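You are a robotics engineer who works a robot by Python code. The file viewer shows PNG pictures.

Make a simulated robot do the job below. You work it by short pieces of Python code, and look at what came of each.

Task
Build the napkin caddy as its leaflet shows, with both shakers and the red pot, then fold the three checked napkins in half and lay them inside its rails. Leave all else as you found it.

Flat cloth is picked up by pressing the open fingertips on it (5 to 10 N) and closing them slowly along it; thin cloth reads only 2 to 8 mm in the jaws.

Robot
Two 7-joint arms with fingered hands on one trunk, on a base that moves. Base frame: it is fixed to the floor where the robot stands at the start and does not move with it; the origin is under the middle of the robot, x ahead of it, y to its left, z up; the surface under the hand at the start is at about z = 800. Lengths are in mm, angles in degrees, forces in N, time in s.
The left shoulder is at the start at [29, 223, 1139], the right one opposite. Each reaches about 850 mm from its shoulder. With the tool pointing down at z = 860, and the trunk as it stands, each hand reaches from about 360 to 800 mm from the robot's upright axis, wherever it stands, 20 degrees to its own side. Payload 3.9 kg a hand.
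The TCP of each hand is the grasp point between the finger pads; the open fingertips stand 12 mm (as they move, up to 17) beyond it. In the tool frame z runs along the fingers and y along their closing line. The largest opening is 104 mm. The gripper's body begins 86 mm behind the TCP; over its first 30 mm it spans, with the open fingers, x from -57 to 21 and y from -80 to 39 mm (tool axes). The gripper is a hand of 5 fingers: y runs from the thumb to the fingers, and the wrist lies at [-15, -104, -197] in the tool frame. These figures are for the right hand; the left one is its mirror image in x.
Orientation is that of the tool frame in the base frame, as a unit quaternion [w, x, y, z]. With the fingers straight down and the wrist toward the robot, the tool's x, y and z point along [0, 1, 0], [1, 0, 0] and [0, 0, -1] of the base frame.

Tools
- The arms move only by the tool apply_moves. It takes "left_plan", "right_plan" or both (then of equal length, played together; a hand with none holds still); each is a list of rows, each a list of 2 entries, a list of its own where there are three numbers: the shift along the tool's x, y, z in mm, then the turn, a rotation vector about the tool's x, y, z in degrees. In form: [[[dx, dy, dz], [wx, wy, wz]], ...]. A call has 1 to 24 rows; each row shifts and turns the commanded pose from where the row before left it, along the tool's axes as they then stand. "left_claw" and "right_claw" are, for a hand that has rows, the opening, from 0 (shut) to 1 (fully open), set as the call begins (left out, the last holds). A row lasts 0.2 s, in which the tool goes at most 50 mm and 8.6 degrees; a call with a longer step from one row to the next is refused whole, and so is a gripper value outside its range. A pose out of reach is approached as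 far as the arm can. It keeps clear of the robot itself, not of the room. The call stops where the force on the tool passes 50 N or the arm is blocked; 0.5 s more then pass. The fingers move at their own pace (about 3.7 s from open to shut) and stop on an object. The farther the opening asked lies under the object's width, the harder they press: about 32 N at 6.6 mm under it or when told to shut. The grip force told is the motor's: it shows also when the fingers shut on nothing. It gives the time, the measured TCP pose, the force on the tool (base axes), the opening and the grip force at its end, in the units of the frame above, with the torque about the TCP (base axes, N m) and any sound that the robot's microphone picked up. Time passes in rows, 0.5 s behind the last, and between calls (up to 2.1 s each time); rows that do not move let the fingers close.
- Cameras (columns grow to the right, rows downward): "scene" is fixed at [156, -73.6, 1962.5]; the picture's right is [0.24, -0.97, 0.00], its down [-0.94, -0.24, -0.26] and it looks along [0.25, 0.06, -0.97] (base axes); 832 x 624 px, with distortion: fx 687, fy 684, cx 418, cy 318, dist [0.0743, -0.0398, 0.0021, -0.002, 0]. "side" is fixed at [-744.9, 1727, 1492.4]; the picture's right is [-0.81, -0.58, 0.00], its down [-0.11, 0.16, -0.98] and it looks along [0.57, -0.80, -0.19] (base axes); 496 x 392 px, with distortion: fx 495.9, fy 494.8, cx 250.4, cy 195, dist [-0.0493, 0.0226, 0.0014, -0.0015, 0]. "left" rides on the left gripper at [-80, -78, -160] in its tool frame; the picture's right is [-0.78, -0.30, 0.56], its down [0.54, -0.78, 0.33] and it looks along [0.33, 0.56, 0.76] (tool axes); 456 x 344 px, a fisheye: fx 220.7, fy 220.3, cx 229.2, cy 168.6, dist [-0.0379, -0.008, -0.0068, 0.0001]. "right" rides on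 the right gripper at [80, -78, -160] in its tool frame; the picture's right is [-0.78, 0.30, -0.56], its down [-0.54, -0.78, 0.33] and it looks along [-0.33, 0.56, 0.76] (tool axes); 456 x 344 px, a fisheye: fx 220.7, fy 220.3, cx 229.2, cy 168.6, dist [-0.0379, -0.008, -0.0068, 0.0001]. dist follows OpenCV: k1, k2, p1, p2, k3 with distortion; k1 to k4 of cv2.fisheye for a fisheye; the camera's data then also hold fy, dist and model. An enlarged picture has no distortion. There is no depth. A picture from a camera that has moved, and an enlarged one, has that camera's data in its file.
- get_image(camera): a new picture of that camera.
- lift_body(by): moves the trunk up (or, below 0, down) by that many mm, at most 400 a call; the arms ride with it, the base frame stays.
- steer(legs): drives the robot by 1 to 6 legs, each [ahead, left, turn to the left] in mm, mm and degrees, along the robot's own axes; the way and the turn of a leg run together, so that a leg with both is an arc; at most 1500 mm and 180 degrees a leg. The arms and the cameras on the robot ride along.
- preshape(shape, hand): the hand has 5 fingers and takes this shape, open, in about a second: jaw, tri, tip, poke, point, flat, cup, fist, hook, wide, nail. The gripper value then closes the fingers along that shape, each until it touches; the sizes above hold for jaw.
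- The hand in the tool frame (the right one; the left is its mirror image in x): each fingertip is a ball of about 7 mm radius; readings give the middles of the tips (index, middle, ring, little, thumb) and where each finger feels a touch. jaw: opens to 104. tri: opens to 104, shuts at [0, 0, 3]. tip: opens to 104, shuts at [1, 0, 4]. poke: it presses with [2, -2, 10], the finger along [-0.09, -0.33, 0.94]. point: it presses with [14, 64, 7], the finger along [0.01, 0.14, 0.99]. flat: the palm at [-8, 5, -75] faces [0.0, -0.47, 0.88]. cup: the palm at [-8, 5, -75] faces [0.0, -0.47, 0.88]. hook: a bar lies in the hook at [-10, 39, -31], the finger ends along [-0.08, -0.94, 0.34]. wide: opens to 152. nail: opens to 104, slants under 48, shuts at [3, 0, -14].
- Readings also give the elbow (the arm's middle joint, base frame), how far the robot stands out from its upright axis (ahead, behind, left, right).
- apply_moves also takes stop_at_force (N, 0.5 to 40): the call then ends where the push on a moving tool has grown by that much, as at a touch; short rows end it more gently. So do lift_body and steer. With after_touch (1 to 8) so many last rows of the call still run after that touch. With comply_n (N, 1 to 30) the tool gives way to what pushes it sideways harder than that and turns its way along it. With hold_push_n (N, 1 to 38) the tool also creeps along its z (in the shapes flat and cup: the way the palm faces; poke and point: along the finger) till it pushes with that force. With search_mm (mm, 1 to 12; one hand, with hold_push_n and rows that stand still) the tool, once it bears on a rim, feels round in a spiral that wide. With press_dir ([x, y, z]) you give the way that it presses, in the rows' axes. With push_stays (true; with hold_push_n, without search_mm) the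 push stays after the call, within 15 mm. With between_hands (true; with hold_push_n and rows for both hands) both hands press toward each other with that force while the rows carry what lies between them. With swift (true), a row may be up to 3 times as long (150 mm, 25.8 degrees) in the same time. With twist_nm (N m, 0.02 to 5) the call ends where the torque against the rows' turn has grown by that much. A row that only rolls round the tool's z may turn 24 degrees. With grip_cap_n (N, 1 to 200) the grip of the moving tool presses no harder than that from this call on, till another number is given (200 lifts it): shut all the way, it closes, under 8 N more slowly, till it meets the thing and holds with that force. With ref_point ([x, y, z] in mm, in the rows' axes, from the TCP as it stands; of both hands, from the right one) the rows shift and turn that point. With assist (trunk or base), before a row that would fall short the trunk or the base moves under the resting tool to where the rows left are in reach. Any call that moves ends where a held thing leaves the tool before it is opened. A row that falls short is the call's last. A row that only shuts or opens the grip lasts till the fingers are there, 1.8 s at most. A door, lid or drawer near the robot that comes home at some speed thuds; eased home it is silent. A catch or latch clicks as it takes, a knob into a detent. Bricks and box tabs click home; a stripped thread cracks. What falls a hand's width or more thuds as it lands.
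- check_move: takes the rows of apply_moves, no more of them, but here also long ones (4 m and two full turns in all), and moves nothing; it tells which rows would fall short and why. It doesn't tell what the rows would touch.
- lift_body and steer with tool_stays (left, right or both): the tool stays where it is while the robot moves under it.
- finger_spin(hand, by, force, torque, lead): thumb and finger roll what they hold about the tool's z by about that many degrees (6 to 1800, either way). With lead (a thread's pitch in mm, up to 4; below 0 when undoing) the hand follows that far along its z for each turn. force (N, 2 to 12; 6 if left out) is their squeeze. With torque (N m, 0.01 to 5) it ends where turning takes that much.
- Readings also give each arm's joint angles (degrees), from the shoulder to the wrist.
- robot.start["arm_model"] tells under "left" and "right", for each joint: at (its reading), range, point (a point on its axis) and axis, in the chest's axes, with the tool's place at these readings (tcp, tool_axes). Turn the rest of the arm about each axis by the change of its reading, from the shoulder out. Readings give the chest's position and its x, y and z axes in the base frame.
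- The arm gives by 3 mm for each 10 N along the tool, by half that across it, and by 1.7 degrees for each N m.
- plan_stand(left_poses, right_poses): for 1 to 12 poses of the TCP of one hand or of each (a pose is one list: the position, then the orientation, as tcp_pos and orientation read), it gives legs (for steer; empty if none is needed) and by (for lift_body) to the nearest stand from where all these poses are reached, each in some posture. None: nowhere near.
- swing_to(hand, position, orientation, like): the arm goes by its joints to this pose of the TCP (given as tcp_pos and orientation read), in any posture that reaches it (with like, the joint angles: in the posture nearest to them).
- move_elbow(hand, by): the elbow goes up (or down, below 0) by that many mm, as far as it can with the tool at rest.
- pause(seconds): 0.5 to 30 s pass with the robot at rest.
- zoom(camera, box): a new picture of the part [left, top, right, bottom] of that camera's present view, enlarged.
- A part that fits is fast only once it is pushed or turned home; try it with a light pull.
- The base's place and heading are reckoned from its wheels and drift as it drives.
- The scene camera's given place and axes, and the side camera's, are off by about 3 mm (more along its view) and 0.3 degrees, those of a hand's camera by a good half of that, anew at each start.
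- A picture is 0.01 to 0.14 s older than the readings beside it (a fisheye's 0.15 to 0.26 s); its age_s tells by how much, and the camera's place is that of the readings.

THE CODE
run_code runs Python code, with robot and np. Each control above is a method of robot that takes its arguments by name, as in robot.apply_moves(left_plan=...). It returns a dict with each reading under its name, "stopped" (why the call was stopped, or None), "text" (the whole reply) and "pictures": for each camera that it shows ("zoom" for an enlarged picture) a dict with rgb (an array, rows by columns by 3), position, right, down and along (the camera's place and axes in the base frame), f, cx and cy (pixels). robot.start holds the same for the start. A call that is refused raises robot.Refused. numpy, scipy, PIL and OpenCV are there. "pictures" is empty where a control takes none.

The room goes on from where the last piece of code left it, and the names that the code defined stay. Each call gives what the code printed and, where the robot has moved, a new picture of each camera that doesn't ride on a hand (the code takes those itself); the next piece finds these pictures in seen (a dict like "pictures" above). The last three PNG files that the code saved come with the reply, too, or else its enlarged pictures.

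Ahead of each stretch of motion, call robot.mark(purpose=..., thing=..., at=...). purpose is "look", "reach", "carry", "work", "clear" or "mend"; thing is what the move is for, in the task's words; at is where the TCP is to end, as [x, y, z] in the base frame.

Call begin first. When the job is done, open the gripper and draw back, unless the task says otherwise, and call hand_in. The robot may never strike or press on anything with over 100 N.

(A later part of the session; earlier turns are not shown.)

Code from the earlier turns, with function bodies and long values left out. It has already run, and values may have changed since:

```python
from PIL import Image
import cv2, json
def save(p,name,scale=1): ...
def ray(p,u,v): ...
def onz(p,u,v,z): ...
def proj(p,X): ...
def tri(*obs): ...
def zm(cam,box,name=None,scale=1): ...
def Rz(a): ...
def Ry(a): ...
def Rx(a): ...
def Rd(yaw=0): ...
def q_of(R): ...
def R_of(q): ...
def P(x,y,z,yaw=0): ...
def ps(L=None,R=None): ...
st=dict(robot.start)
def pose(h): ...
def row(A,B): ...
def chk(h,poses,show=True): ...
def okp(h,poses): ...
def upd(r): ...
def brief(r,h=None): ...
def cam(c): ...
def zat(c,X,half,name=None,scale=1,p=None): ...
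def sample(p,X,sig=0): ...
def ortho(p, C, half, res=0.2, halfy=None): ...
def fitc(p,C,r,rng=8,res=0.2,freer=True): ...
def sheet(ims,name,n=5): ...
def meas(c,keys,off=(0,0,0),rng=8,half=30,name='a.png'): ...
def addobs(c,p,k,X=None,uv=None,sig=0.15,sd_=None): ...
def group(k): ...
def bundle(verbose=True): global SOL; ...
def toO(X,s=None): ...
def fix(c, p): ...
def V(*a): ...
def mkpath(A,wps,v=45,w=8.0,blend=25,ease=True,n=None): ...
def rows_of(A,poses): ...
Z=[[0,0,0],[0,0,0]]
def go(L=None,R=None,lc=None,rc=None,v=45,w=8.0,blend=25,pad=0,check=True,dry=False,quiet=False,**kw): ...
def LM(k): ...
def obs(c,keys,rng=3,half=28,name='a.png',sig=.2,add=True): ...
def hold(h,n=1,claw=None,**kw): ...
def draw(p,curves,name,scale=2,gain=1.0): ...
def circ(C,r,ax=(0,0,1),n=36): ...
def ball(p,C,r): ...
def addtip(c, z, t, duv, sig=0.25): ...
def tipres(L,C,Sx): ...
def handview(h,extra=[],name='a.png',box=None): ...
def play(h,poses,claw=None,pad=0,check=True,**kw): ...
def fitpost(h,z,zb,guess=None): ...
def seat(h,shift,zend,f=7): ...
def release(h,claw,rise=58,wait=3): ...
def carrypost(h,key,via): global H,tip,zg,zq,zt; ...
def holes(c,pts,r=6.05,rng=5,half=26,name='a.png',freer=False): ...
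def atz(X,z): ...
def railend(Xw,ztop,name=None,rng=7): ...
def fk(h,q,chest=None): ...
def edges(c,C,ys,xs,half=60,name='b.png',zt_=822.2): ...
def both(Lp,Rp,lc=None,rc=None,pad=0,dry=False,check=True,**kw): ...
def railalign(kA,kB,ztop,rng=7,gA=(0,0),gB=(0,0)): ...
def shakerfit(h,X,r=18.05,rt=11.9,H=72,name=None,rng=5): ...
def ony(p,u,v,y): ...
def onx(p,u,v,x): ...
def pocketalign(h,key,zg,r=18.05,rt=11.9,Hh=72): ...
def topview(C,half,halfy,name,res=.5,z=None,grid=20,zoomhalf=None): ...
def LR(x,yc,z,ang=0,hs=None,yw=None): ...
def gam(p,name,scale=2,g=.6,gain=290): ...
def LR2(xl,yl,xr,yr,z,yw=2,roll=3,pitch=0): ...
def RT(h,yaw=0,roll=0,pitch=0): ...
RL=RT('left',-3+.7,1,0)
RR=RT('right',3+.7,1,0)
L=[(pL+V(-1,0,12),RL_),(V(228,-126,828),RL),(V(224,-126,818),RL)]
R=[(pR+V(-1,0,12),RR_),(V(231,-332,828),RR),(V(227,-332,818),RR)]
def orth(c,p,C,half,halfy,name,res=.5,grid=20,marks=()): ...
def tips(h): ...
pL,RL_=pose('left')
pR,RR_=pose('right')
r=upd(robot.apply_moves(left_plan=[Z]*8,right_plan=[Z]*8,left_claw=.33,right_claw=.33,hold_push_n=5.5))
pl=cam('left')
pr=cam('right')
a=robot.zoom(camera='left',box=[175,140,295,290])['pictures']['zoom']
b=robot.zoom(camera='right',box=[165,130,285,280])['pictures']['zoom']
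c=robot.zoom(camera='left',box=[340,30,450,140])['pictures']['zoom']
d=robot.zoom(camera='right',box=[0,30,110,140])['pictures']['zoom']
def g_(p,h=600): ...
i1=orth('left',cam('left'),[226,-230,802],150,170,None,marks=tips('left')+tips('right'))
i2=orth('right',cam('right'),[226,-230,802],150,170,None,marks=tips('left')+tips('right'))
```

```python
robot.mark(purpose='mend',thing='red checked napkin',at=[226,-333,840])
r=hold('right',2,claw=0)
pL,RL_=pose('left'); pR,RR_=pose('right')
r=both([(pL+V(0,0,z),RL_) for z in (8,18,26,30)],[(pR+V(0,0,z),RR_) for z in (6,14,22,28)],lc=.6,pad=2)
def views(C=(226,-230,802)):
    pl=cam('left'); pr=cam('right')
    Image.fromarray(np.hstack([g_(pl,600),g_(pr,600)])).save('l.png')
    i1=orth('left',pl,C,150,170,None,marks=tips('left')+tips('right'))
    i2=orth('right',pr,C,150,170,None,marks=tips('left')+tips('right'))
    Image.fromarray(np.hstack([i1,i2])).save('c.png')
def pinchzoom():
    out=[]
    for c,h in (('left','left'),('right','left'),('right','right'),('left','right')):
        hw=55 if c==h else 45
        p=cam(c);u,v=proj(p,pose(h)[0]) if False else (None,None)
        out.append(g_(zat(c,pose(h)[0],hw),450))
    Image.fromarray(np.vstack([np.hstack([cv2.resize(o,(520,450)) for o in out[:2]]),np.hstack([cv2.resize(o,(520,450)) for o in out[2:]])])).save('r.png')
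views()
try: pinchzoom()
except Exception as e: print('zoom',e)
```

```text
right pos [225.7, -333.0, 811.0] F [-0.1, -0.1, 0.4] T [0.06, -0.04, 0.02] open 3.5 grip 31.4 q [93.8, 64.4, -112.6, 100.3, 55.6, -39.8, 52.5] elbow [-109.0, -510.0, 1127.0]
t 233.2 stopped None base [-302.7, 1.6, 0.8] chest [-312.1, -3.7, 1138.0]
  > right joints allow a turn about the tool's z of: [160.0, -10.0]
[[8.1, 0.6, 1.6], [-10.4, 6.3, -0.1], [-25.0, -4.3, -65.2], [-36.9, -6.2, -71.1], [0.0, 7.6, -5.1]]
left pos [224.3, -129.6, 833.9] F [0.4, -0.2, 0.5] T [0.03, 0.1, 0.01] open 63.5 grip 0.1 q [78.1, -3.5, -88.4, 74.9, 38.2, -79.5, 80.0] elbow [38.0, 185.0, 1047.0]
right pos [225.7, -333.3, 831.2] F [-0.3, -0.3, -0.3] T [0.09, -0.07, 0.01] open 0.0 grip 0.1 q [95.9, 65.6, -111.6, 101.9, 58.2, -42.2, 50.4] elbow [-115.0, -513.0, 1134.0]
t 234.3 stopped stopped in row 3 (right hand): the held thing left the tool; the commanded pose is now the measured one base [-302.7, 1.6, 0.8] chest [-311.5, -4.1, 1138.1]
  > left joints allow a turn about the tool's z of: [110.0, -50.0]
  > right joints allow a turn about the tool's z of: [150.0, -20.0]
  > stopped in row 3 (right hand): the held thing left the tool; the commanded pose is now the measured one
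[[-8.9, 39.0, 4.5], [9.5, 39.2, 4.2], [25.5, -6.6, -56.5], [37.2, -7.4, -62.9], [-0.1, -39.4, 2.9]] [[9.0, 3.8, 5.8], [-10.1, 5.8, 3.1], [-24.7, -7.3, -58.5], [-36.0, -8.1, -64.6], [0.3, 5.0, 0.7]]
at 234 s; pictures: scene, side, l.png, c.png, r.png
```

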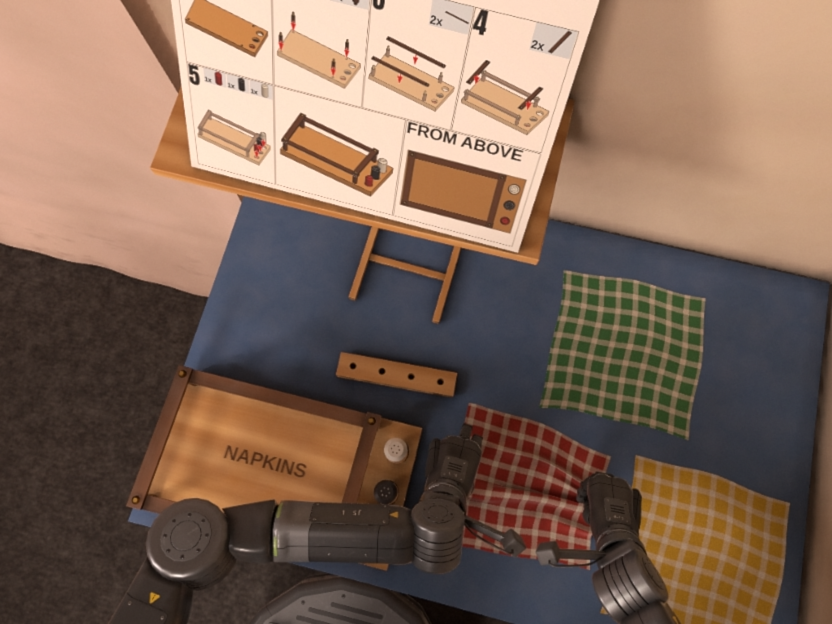

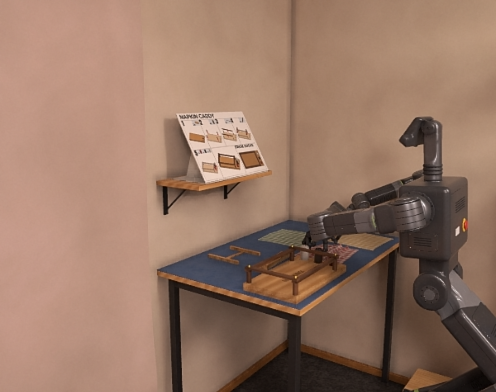

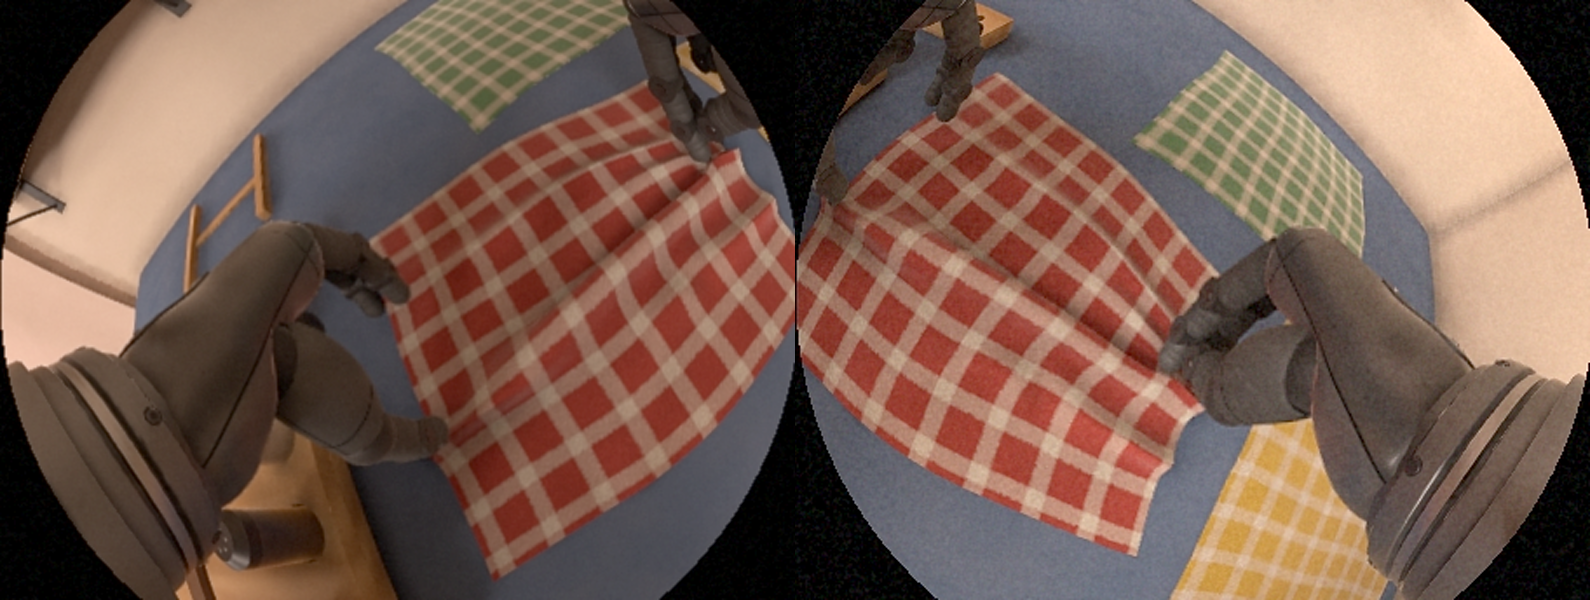

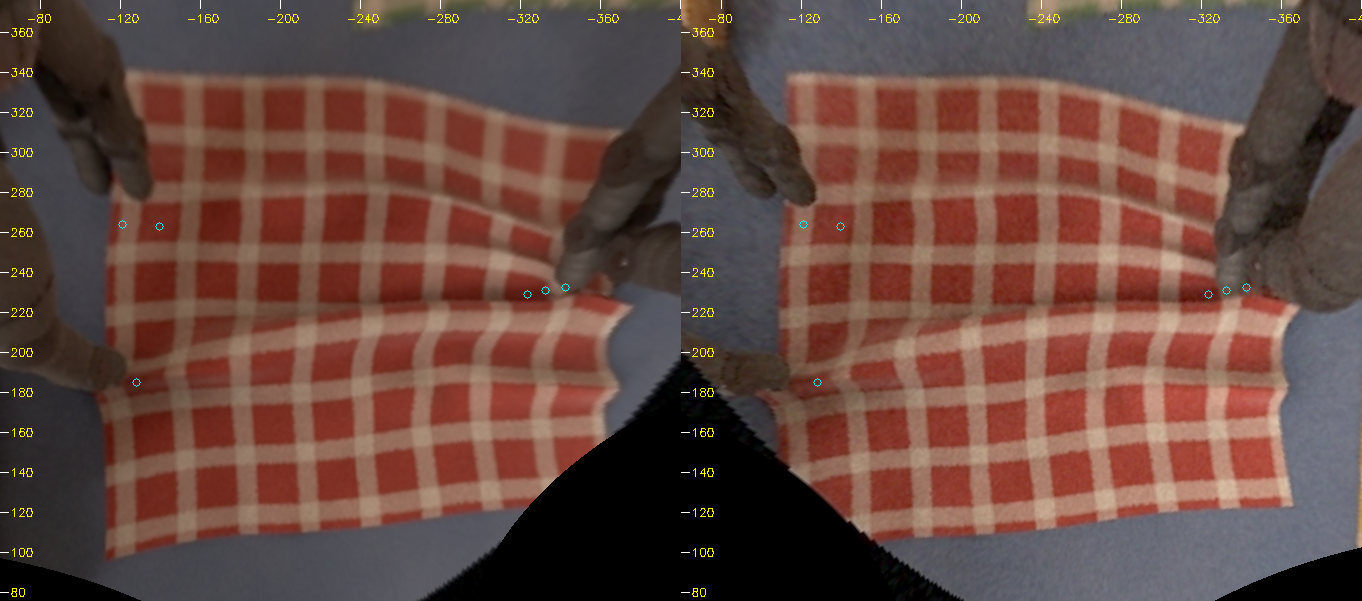

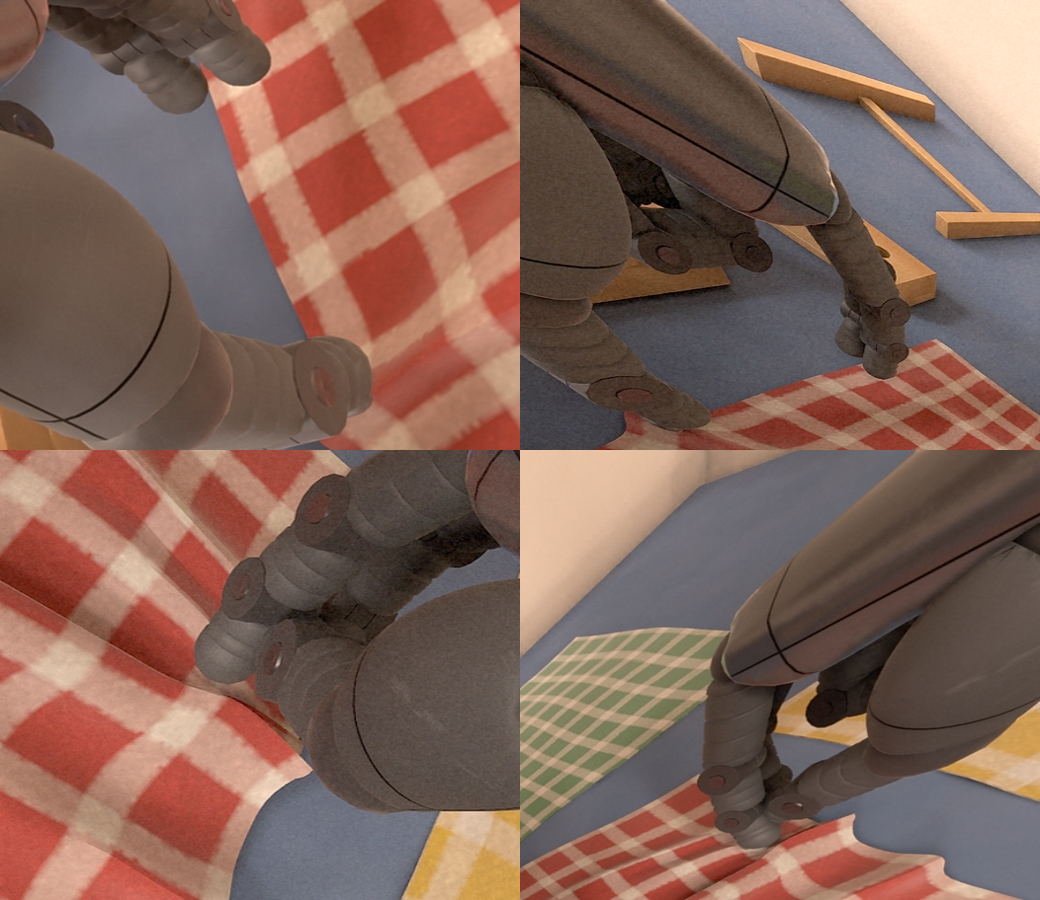

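```python
robot.mark(purpose='mend',thing='red checked napkin',at=[201,-335,822])
r=upd(robot.preshape(shape='tip',hand='right'));print(r['right_fingertips'],r['right_opening'])
r=upd(robot.preshape(shape='tip',hand='left'));print(r['left_fingertips'],r['left_opening'])
RL=RT('left',-4,0,-8); RR=RT('right',4,0,-8)
def tcp_for(h,k,X,R_): return np.array(X,float)-R_@np.array(st[h+'_fingertips'][k])
tl=tcp_for('left',4,[119,-130,813],RL); tr=tcp_for('right',4,[142,-336,813],RR)
print(tl,tr)
r=go(L=[(tl+V(4,0,16),RL),(tl,RL)],R=[(tr+V(4,0,16),RR),(tr,RR)],v=16,blend=6,pad=1)
print(np.round(tips('left'),1),np.round(tips('right'),1))
views((200,-230,802))
```

```text
[[2.2, 57.6, 3.2], [-10.0, -5.0, -45.5], [-25.1, -7.1, -55.2], [-36.3, -8.8, -62.7], [-0.9, -57.8, 2.1]] 101.8
[[-0.8, 58.2, 2.0], [8.7, -2.2, -42.2], [25.5, -6.6, -56.5], [37.2, -7.4, -62.9], [0.1, -59.5, 1.7]] 98.3
[ 177.53 -134.19  822.96] [ 199.93 -332.25  823.18]
left pos [177.7, -134.2, 822.5] F [0.4, -0.1, 0.2] T [0.01, 0.08, 0.0] open 98.3 grip 0.0 q [75.2, -2.0, -93.7, 88.4, 26.2, -85.4, 90.6] elbow [33.0, 194.0, 1029.0]
right pos [200.2, -332.0, 823.3] F [-0.6, -0.6, -0.2] T [0.1, -0.09, 0.04] open 97.1 grip 0.1 q [89.4, 72.3, -109.4, 111.9, 35.2, -39.3, 66.2] elbow [-150.0, -529.0, 1120.0]
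t 238.6 stopped None base [-302.7, 1.6, 0.8] chest [-311.7, -4.1, 1138.0]
  > left joints allow a turn about the tool's z of: [150.0, -60.0]
  > right joints allow a turn about the tool's z of: [130.0, -20.0]
[[ 235.4 -138.8  828.5]
 [ 168.9 -124.1  868.5]
 [ 119.5 -130.4  813.1]] [[ 257.4 -328.2  828.5]
 [ 189.8 -342.1  869.1]
 [ 142.3 -335.8  813.2]]
at 240 s; pictures: scene, side, l.png, c.png
```

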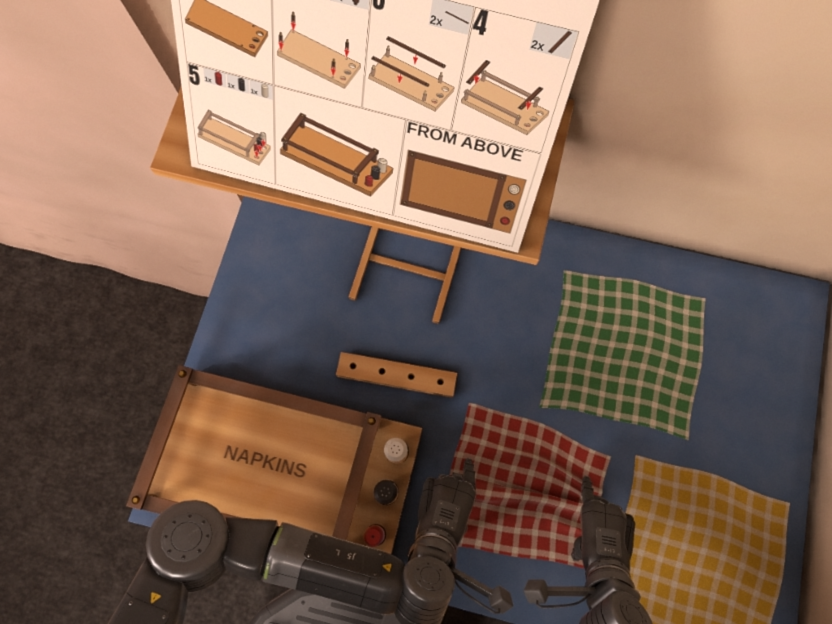

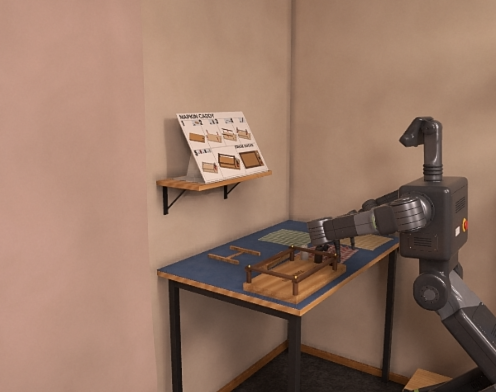

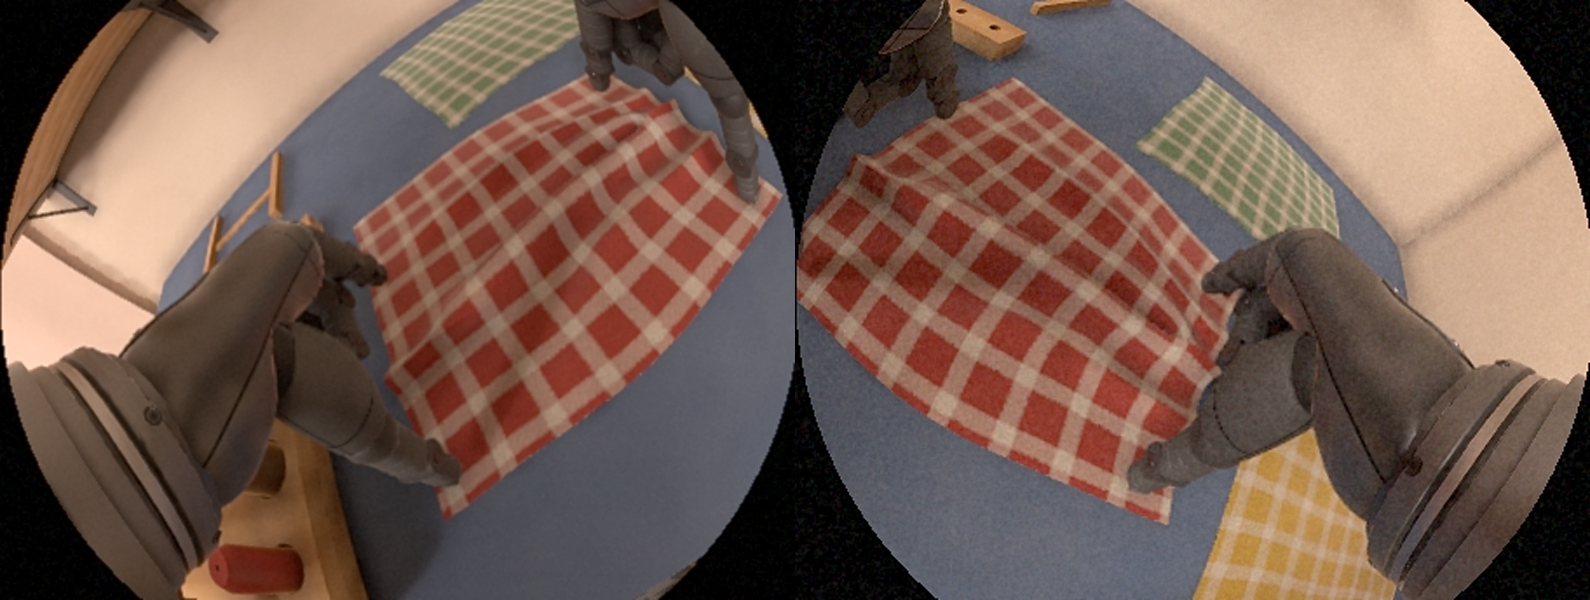

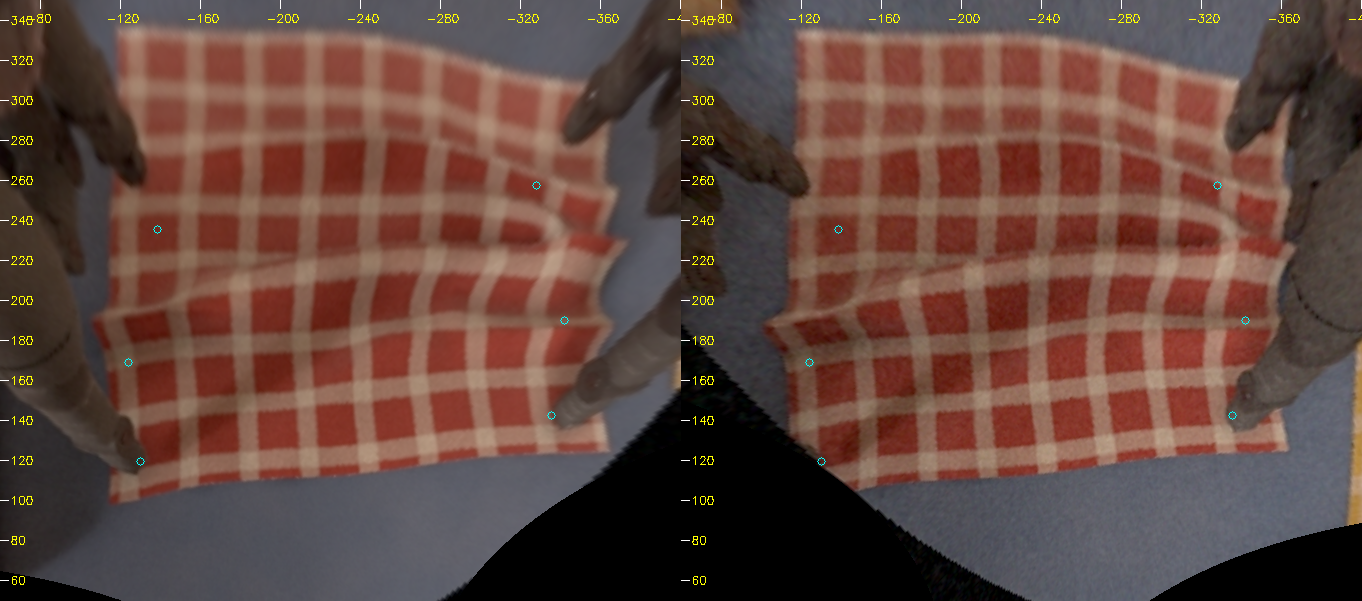

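```python
pL,RL_=pose('left'); pR,RR_=pose('right')
fr=[0,0,0,.08,.24,.42,.6,.78,.93,1,1]
Lp=[(pL+V(-36*f,2*f,-1.5),RL_) for f in fr]; Rp=[(pR+V(-66*f,2*f,-1.5),RR_) for f in fr]
robot.mark(purpose='mend',thing='red checked napkin',at=[134,-330,819])
r=both(Lp,Rp,pad=1,hold_push_n=4)
print(np.round(tips('left'),1),np.round(tips('right'),1))
views((186,-230,802))
```

```text
left pos [142.8, -131.8, 816.3] F [2.0, 0.4, 5.4] T [0.04, 0.33, -0.01] open 99.2 grip 0.0 q [73.0, -1.6, -94.5, 94.2, 24.2, -90.2, 93.4] elbow [29.0, 196.0, 1017.0]
right pos [135.3, -328.6, 817.3] F [0.7, -0.6, 3.6] T [0.12, 0.13, 0.04] open 96.6 grip 0.1 q [84.5, 80.6, -108.3, 123.7, 26.6, -42.2, 71.1] elbow [-197.0, -543.0, 1118.0]
t 244.1 stopped None base [-302.8, 1.7, 0.7] chest [-312.5, -3.7, 1138.1]
  > left joints allow a turn about the tool's z of: [80.0, -70.0]
  > right joints allow a turn about the tool's z of: [120.0, -20.0]
[[-0.8, 58.2, 2.0], [9.4, -3.0, -46.9], [25.5, -6.6, -56.5], [37.2, -7.4, -62.9], [-1.4, -58.0, 0.8]] [[-0.3, 57.5, 2.8], [-9.2, -4.6, -46.9], [-25.1, -7.1, -55.2], [-36.3, -8.8, -62.7], [1.2, -64.1, 0.1]]
[[ 200.6 -136.5  822. ]
 [ 134.3 -121.7  862.4]
 [  85.5 -129.3  807.8]] [[ 192.5 -324.8  822.3]
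 [ 125.1 -338.6  863.1]
 [  71.9 -331.9  808.5]]
at 245 s; pictures: scene, side, l.png, c.png
```

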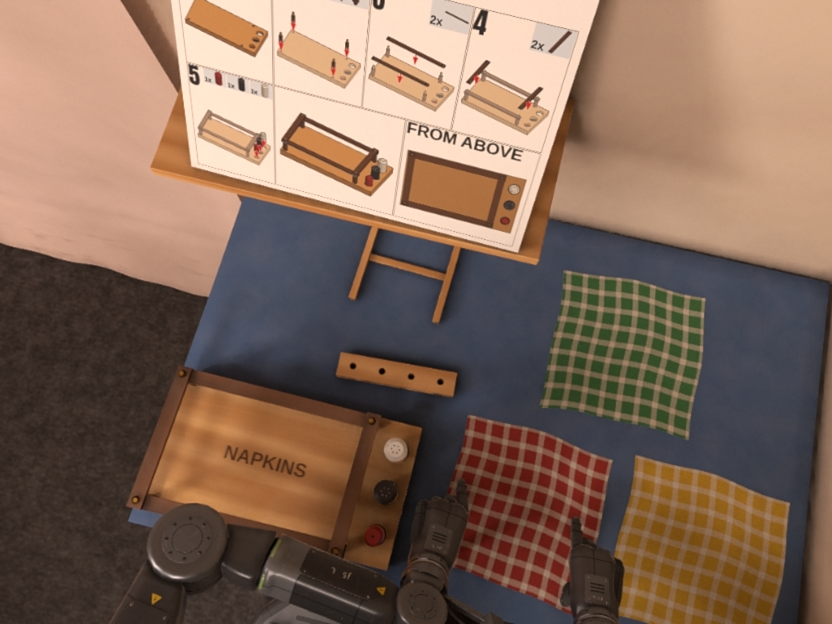

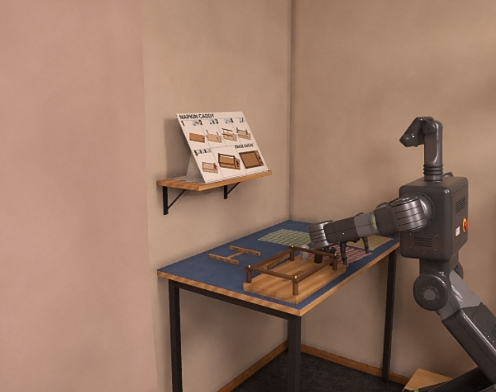

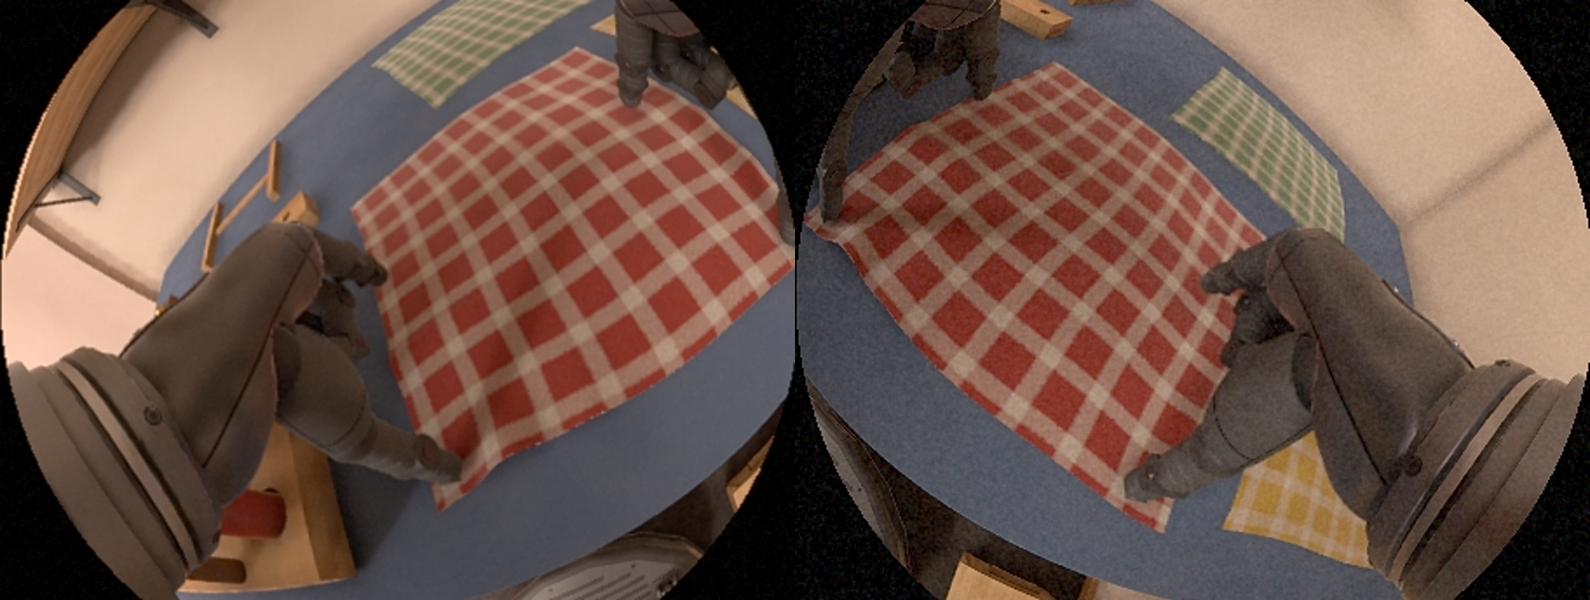

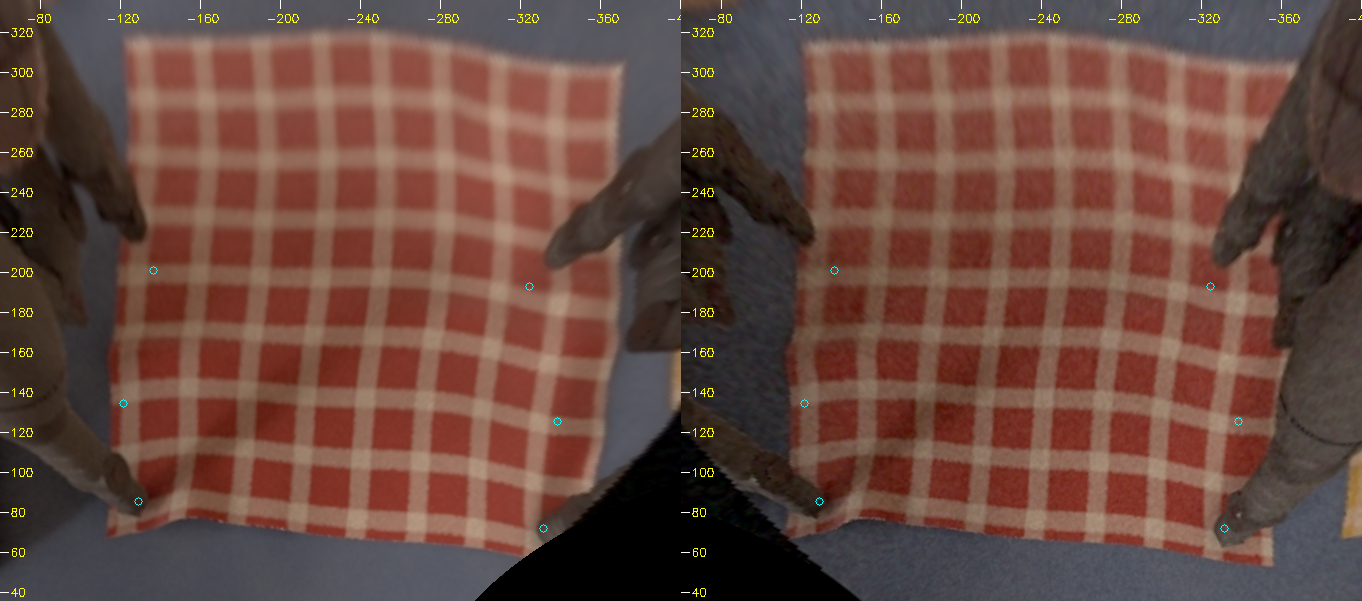

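```python
pL,RL_=pose('left'); pR,RR_=pose('right')
RL=RT('left',-3.9-2,2,-1); RR=RT('right',-3.9+2,2,-1)
tl=V(195.5,-137.5,816); tr=V(181.5,-347.5,816)
robot.mark(purpose='reach',thing='red checked napkin',at=[195.5,-137.5,811])
r=go(L=[(pL+V(0,0,11),RL_),(tl+V(-3,0,9),RL),(tl,RL)],R=[(pR+V(0,0,11),RR_),(tr+V(-3,0,9),RR),(tr,RR)],lc=1,rc=1,v=15,blend=6,pad=2)
print(np.round(tips('left'),1),np.round(tips('right'),1))
T0={h:(np.array(st[h+'_wrist_force']),np.array(st[h+'_wrist_torque'])) for h in ('left','right')}
r=upd(robot.apply_moves(left_plan=[Z]*6,right_plan=[Z]*6,hold_push_n=8));brief(r)
def cop(h):
    F=np.array(st[h+'_wrist_force'])-T0[h][0];T=np.array(st[h+'_wrist_torque'])-T0[h][1]
    return round(F[2],1), round((-T[1]*1000-10*F[0])/max(F[2],.5),1)
print(np.round(tips('left'),1),np.round(tips('right'),1),cop('left'),cop('right'))
views((186,-240,802))
```

```text
left pos [195.3, -138.3, 814.7] F [0.4, 0.0, 0.2] T [0.0, 0.06, 0.0] open 104.1 grip 0.1 q [72.7, -1.9, -87.6, 81.6, 31.0, -79.9, 81.0] elbow [29.0, 195.0, 1018.0]
right pos [180.8, -348.2, 814.3] F [-0.2, -0.4, 0.1] T [0.08, -0.03, 0.02] open 97.1 grip 0.0 q [87.6, 73.7, -106.3, 111.2, 45.2, -44.2, 62.6] elbow [-158.0, -532.0, 1118.0]
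t 246.3 stopped None base [-302.7, 1.6, 0.8] chest [-311.8, -4.3, 1138.1]
  > left joints allow a turn about the tool's z of: [120.0, -50.0]
  > right joints allow a turn about the tool's z of: [130.0, -20.0]
[[ 253.2 -144.9  814.3]
 [ 192.1 -126.7  861.1]
 [ 135.5 -132.6  811.8]] [[ 238.3 -350.5  812.6]
 [ 174.9 -358.9  860.7]
 [ 120.2 -345.5  810.9]]
left pos [194.7, -139.3, 809.4] F [0.8, 0.3, 6.7] T [0.01, 0.4, -0.01] open 98.9 grip 0.0 q [72.2, -2.3, -87.5, 80.4, 31.3, -79.2, 80.3] elbow [28.0, 192.0, 1015.0]
right pos [181.8, -347.7, 810.3] F [0.6, -1.5, 9.0] T [0.1, 0.42, 0.09] open 102.1 grip 0.1 q [87.2, 73.0, -106.3, 110.1, 45.7, -43.8, 62.3] elbow [-154.0, -530.0, 1117.0]
t 248.4 stopped None base [-302.7, 1.6, 0.7] chest [-312.9, -3.6, 1138.2]
  > left joints allow a turn about the tool's z of: [120.0, -50.0]
  > right joints allow a turn about the tool's z of: [140.0, -20.0]
[[ 252.5 -146.1  808.1]
 [ 192.3 -127.8  855.9]
 [ 135.5 -131.3  807.7]] [[ 239.3 -349.9  808.2]
 [ 176.3 -358.4  856.8]
 [ 121.  -347.   808.3]] (np.float64(6.5), np.float64(-52.9)) (np.float64(8.9), np.float64(-51.5))
at 249 s; pictures: scene, side, l.png, c.png
```

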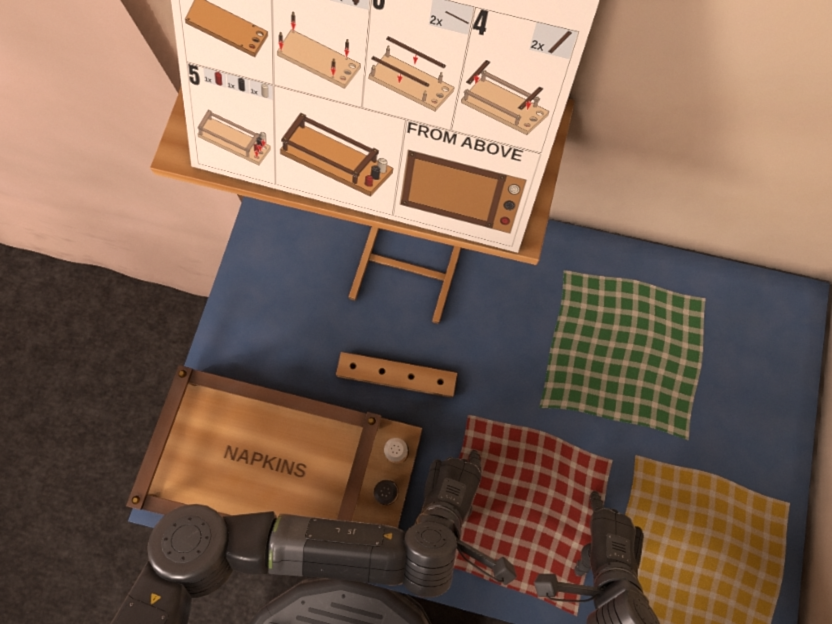

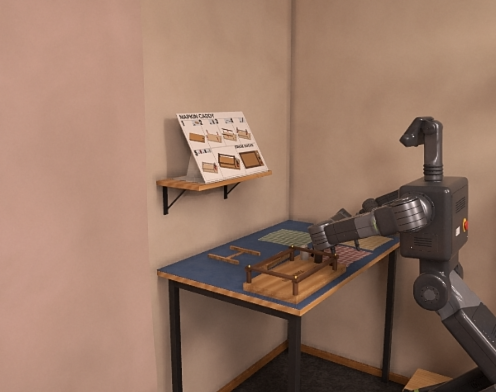

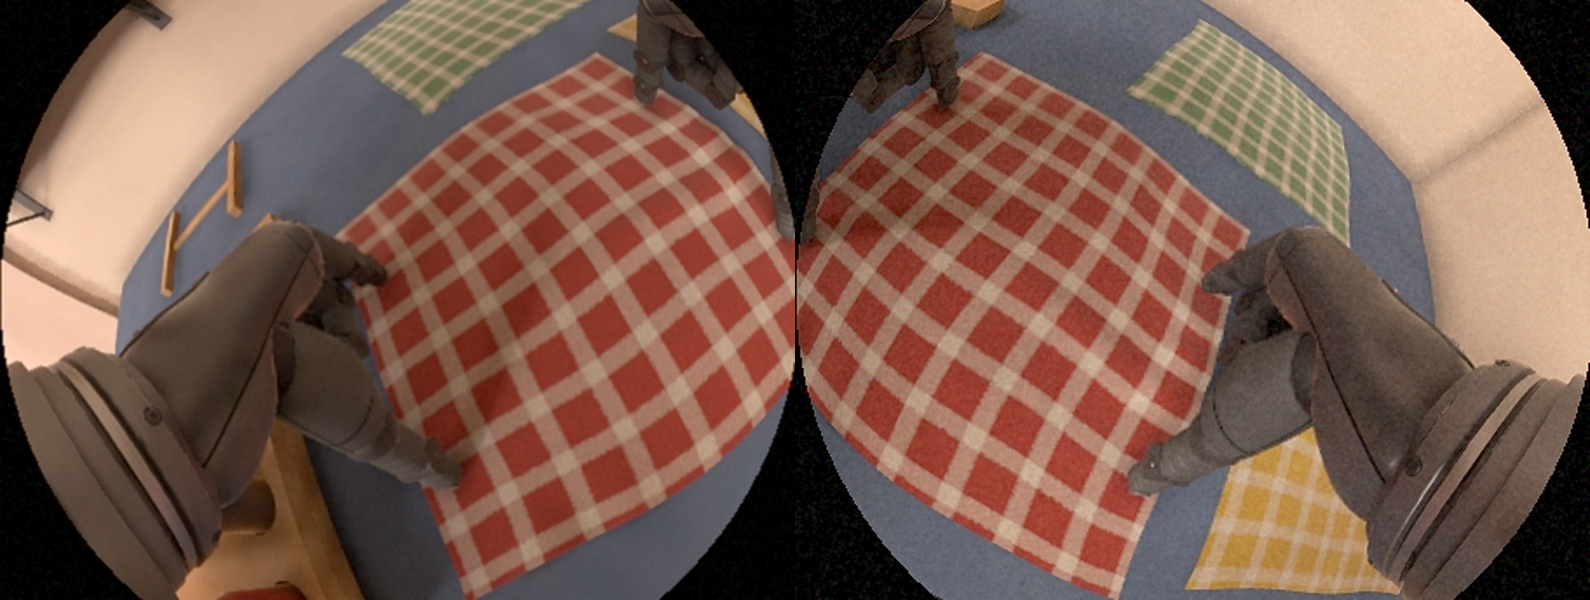

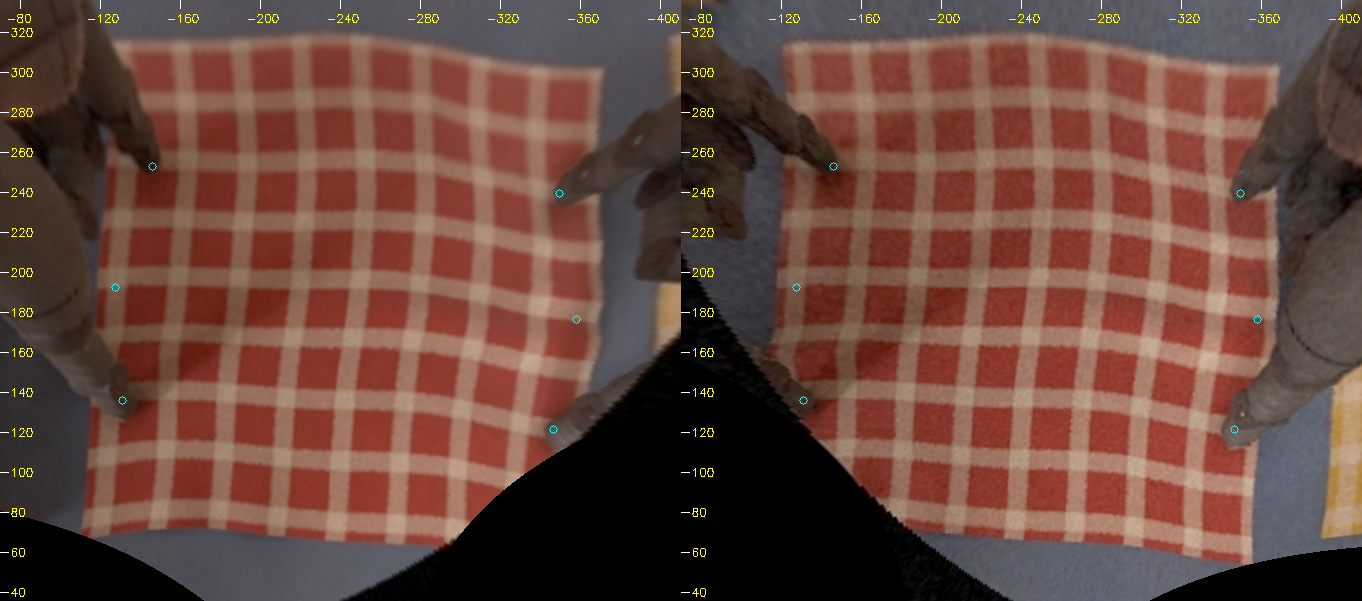

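```python
tp=[[[0,0,0],[.8,0,0]]]+[Z]*2
r=upd(robot.apply_moves(left_plan=tp,right_plan=tp,hold_push_n=8))
print(np.round(tips('left'),1),np.round(tips('right'),1),cop('left'),cop('right'))
r=upd(robot.apply_moves(left_plan=[Z]*2,right_plan=[Z]*2,left_claw=.62,right_claw=.62,hold_push_n=8,grip_cap_n=18));brief(r)
print(np.round(tips('left'),1),np.round(tips('right'),1),cop('left'),cop('right'))
views((186,-240,802))
```

```text
[[ 251.9 -144.8  807.3]
 [ 192.  -127.8  855.4]
 [ 134.5 -133.6  807.2]] [[ 241.9 -350.2  807.3]
 [ 176.2 -358.7  856.1]
 [ 120.8 -345.8  808. ]] (np.float64(6.6), np.float64(-27.1)) (np.float64(7.3), np.float64(-39.7))
left pos [193.9, -139.9, 811.0] F [-1.5, -0.2, 6.2] T [0.03, 0.15, 0.0] open 25.2 grip 2.6 q [72.2, -2.4, -87.3, 80.4, 31.6, -79.4, 80.0] elbow [28.0, 192.0, 1016.0]
right pos [180.7, -348.2, 811.1] F [-3.5, -0.3, 7.3] T [0.12, 0.04, 0.03] open 23.8 grip 3.6 q [87.2, 73.2, -106.2, 110.3, 46.0, -43.8, 62.0] elbow [-156.0, -531.0, 1117.0]
t 251.6 stopped None base [-302.6, 1.6, 0.8] chest [-313.2, -3.8, 1138.0]
  > left joints allow a turn about the tool's z of: [120.0, -50.0]
  > right joints allow a turn about the tool's z of: [140.0, -20.0]
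[[ 208.6 -142.8  807.8]
 [ 191.8 -128.6  867.6]
 [ 176.6 -139.   808.9]] [[ 190.9 -346.6  811. ]
 [ 175.7 -359.7  866.6]
 [ 168.9 -347.2  810.5]] (np.float64(6.0), np.float64(-11.8)) (np.float64(7.2), np.float64(-5.1))
at 252 s; pictures: scene, side, l.png, c.png
```

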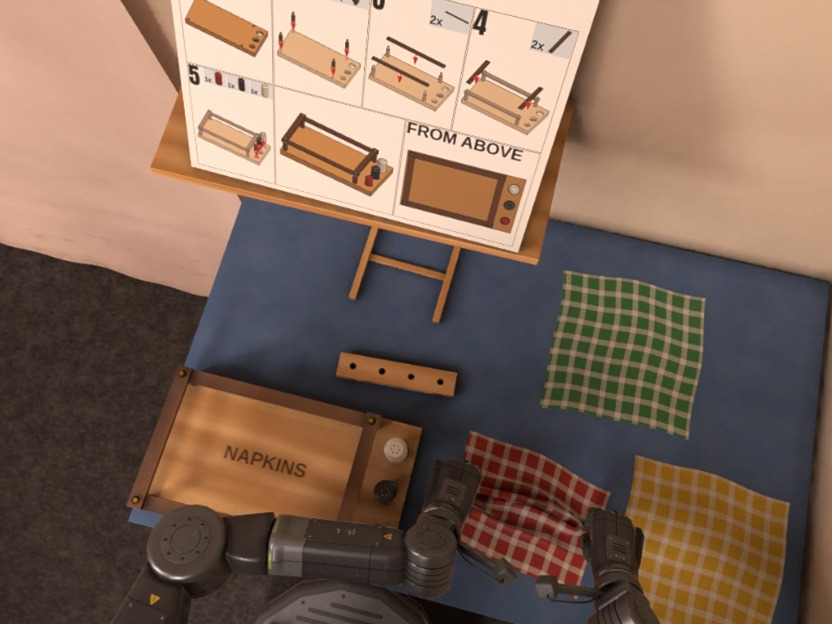

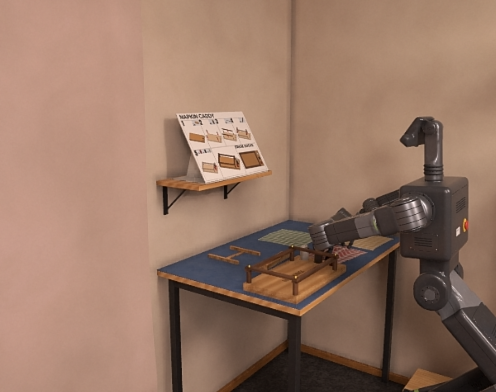

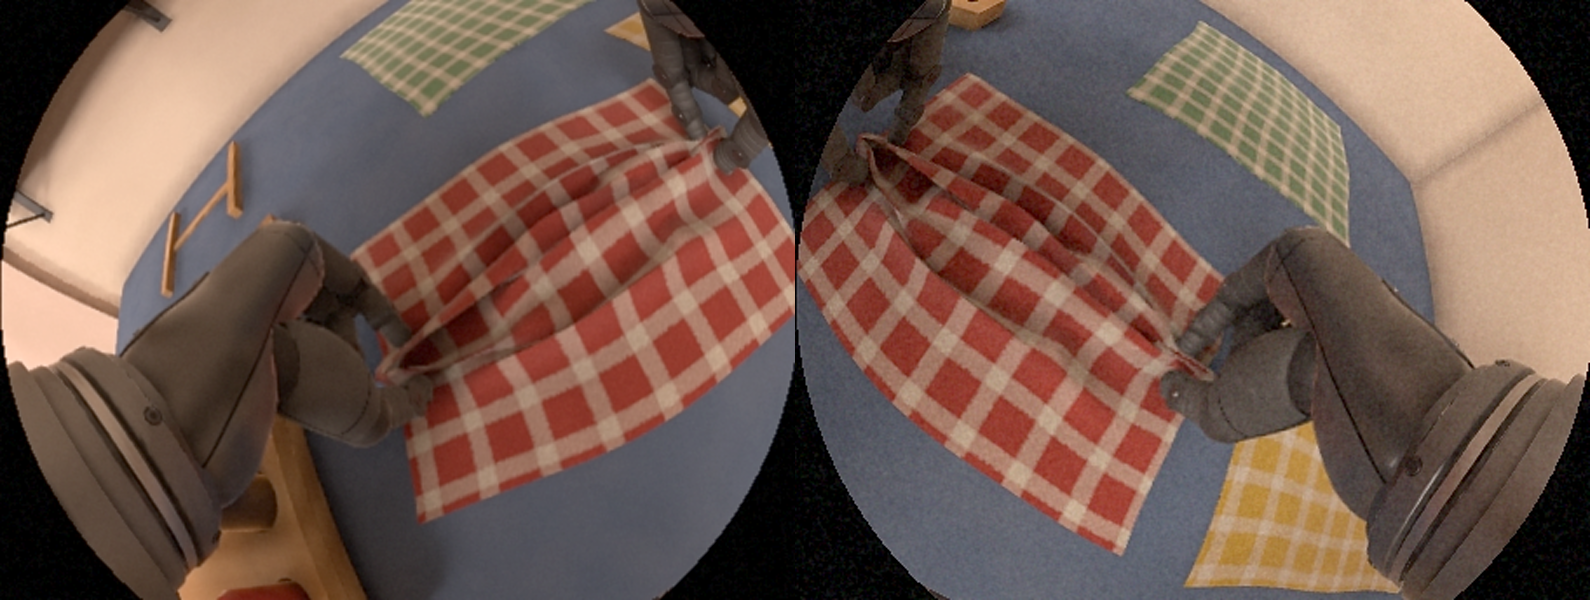

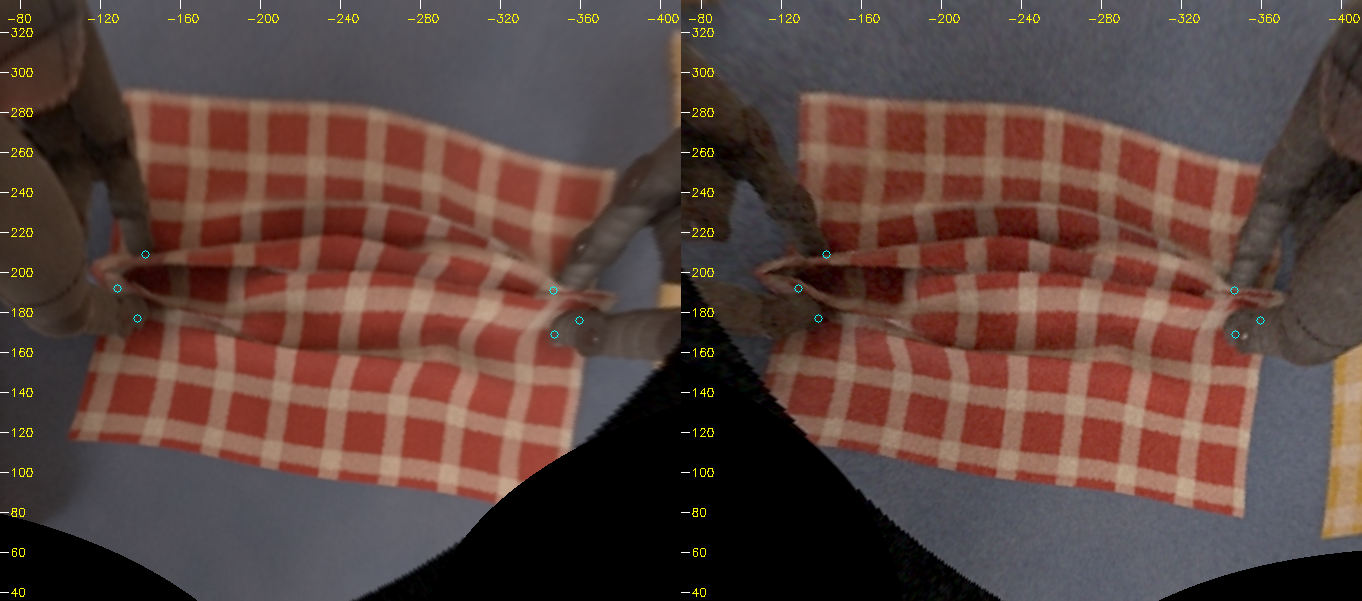

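```python
robot.mark(purpose='mend',thing='red checked napkin',at=[272,-148,816])
pL,RL_=pose('left'); pR,RR_=pose('right')
r=both([(pL+V(0,0,z),RL_) for z in (2,3,4,6,14,24)],[(pR+V(0,0,z),RR_) for z in (2,3,4,6,14,24)],lc=.44,rc=.44)
topview([186,-245,803],150,170,'r.png',res=.5)
views((186,-245,802))
```

```text
left pos [194.9, -138.4, 831.6] F [0.4, -0.2, 0.5] T [0.04, 0.08, 0.01] open 40.6 grip 0.1 q [73.7, -2.0, -85.6, 82.3, 32.7, -81.8, 79.3] elbow [32.0, 194.0, 1024.0]
right pos [181.2, -347.8, 832.3] F [-0.4, -0.3, -0.1] T [0.07, -0.06, 0.01] open 36.8 grip 0.1 q [89.3, 74.4, -104.7, 112.0, 49.1, -46.5, 59.5] elbow [-161.0, -533.0, 1122.0]
t 253.8 stopped stopped in row 6 (right hand): the held thing left the tool; the commanded pose is now the measured one base [-302.7, 1.6, 0.8] chest [-311.8, -4.2, 1138.1]
  > left joints allow a turn about the tool's z of: [120.0, -50.0]
  > right joints allow a turn about the tool's z of: [130.0, -20.0]
  > stopped in row 6 (right hand): the held thing left the tool; the commanded pose is now the measured one
[[0.4, 26.9, 4.7], [9.3, -4.0, -47.2], [23.9, -7.2, -56.3], [36.5, -8.3, -62.5], [-1.2, -26.2, 2.2]] [[-0.3, 28.0, 4.3], [-8.5, -3.8, -48.0], [-25.2, -6.8, -55.3], [-36.0, -8.2, -62.0], [-0.3, -27.7, 3.5]]
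at 254 s; pictures: scene, side, r.png, l.png, c.png
```

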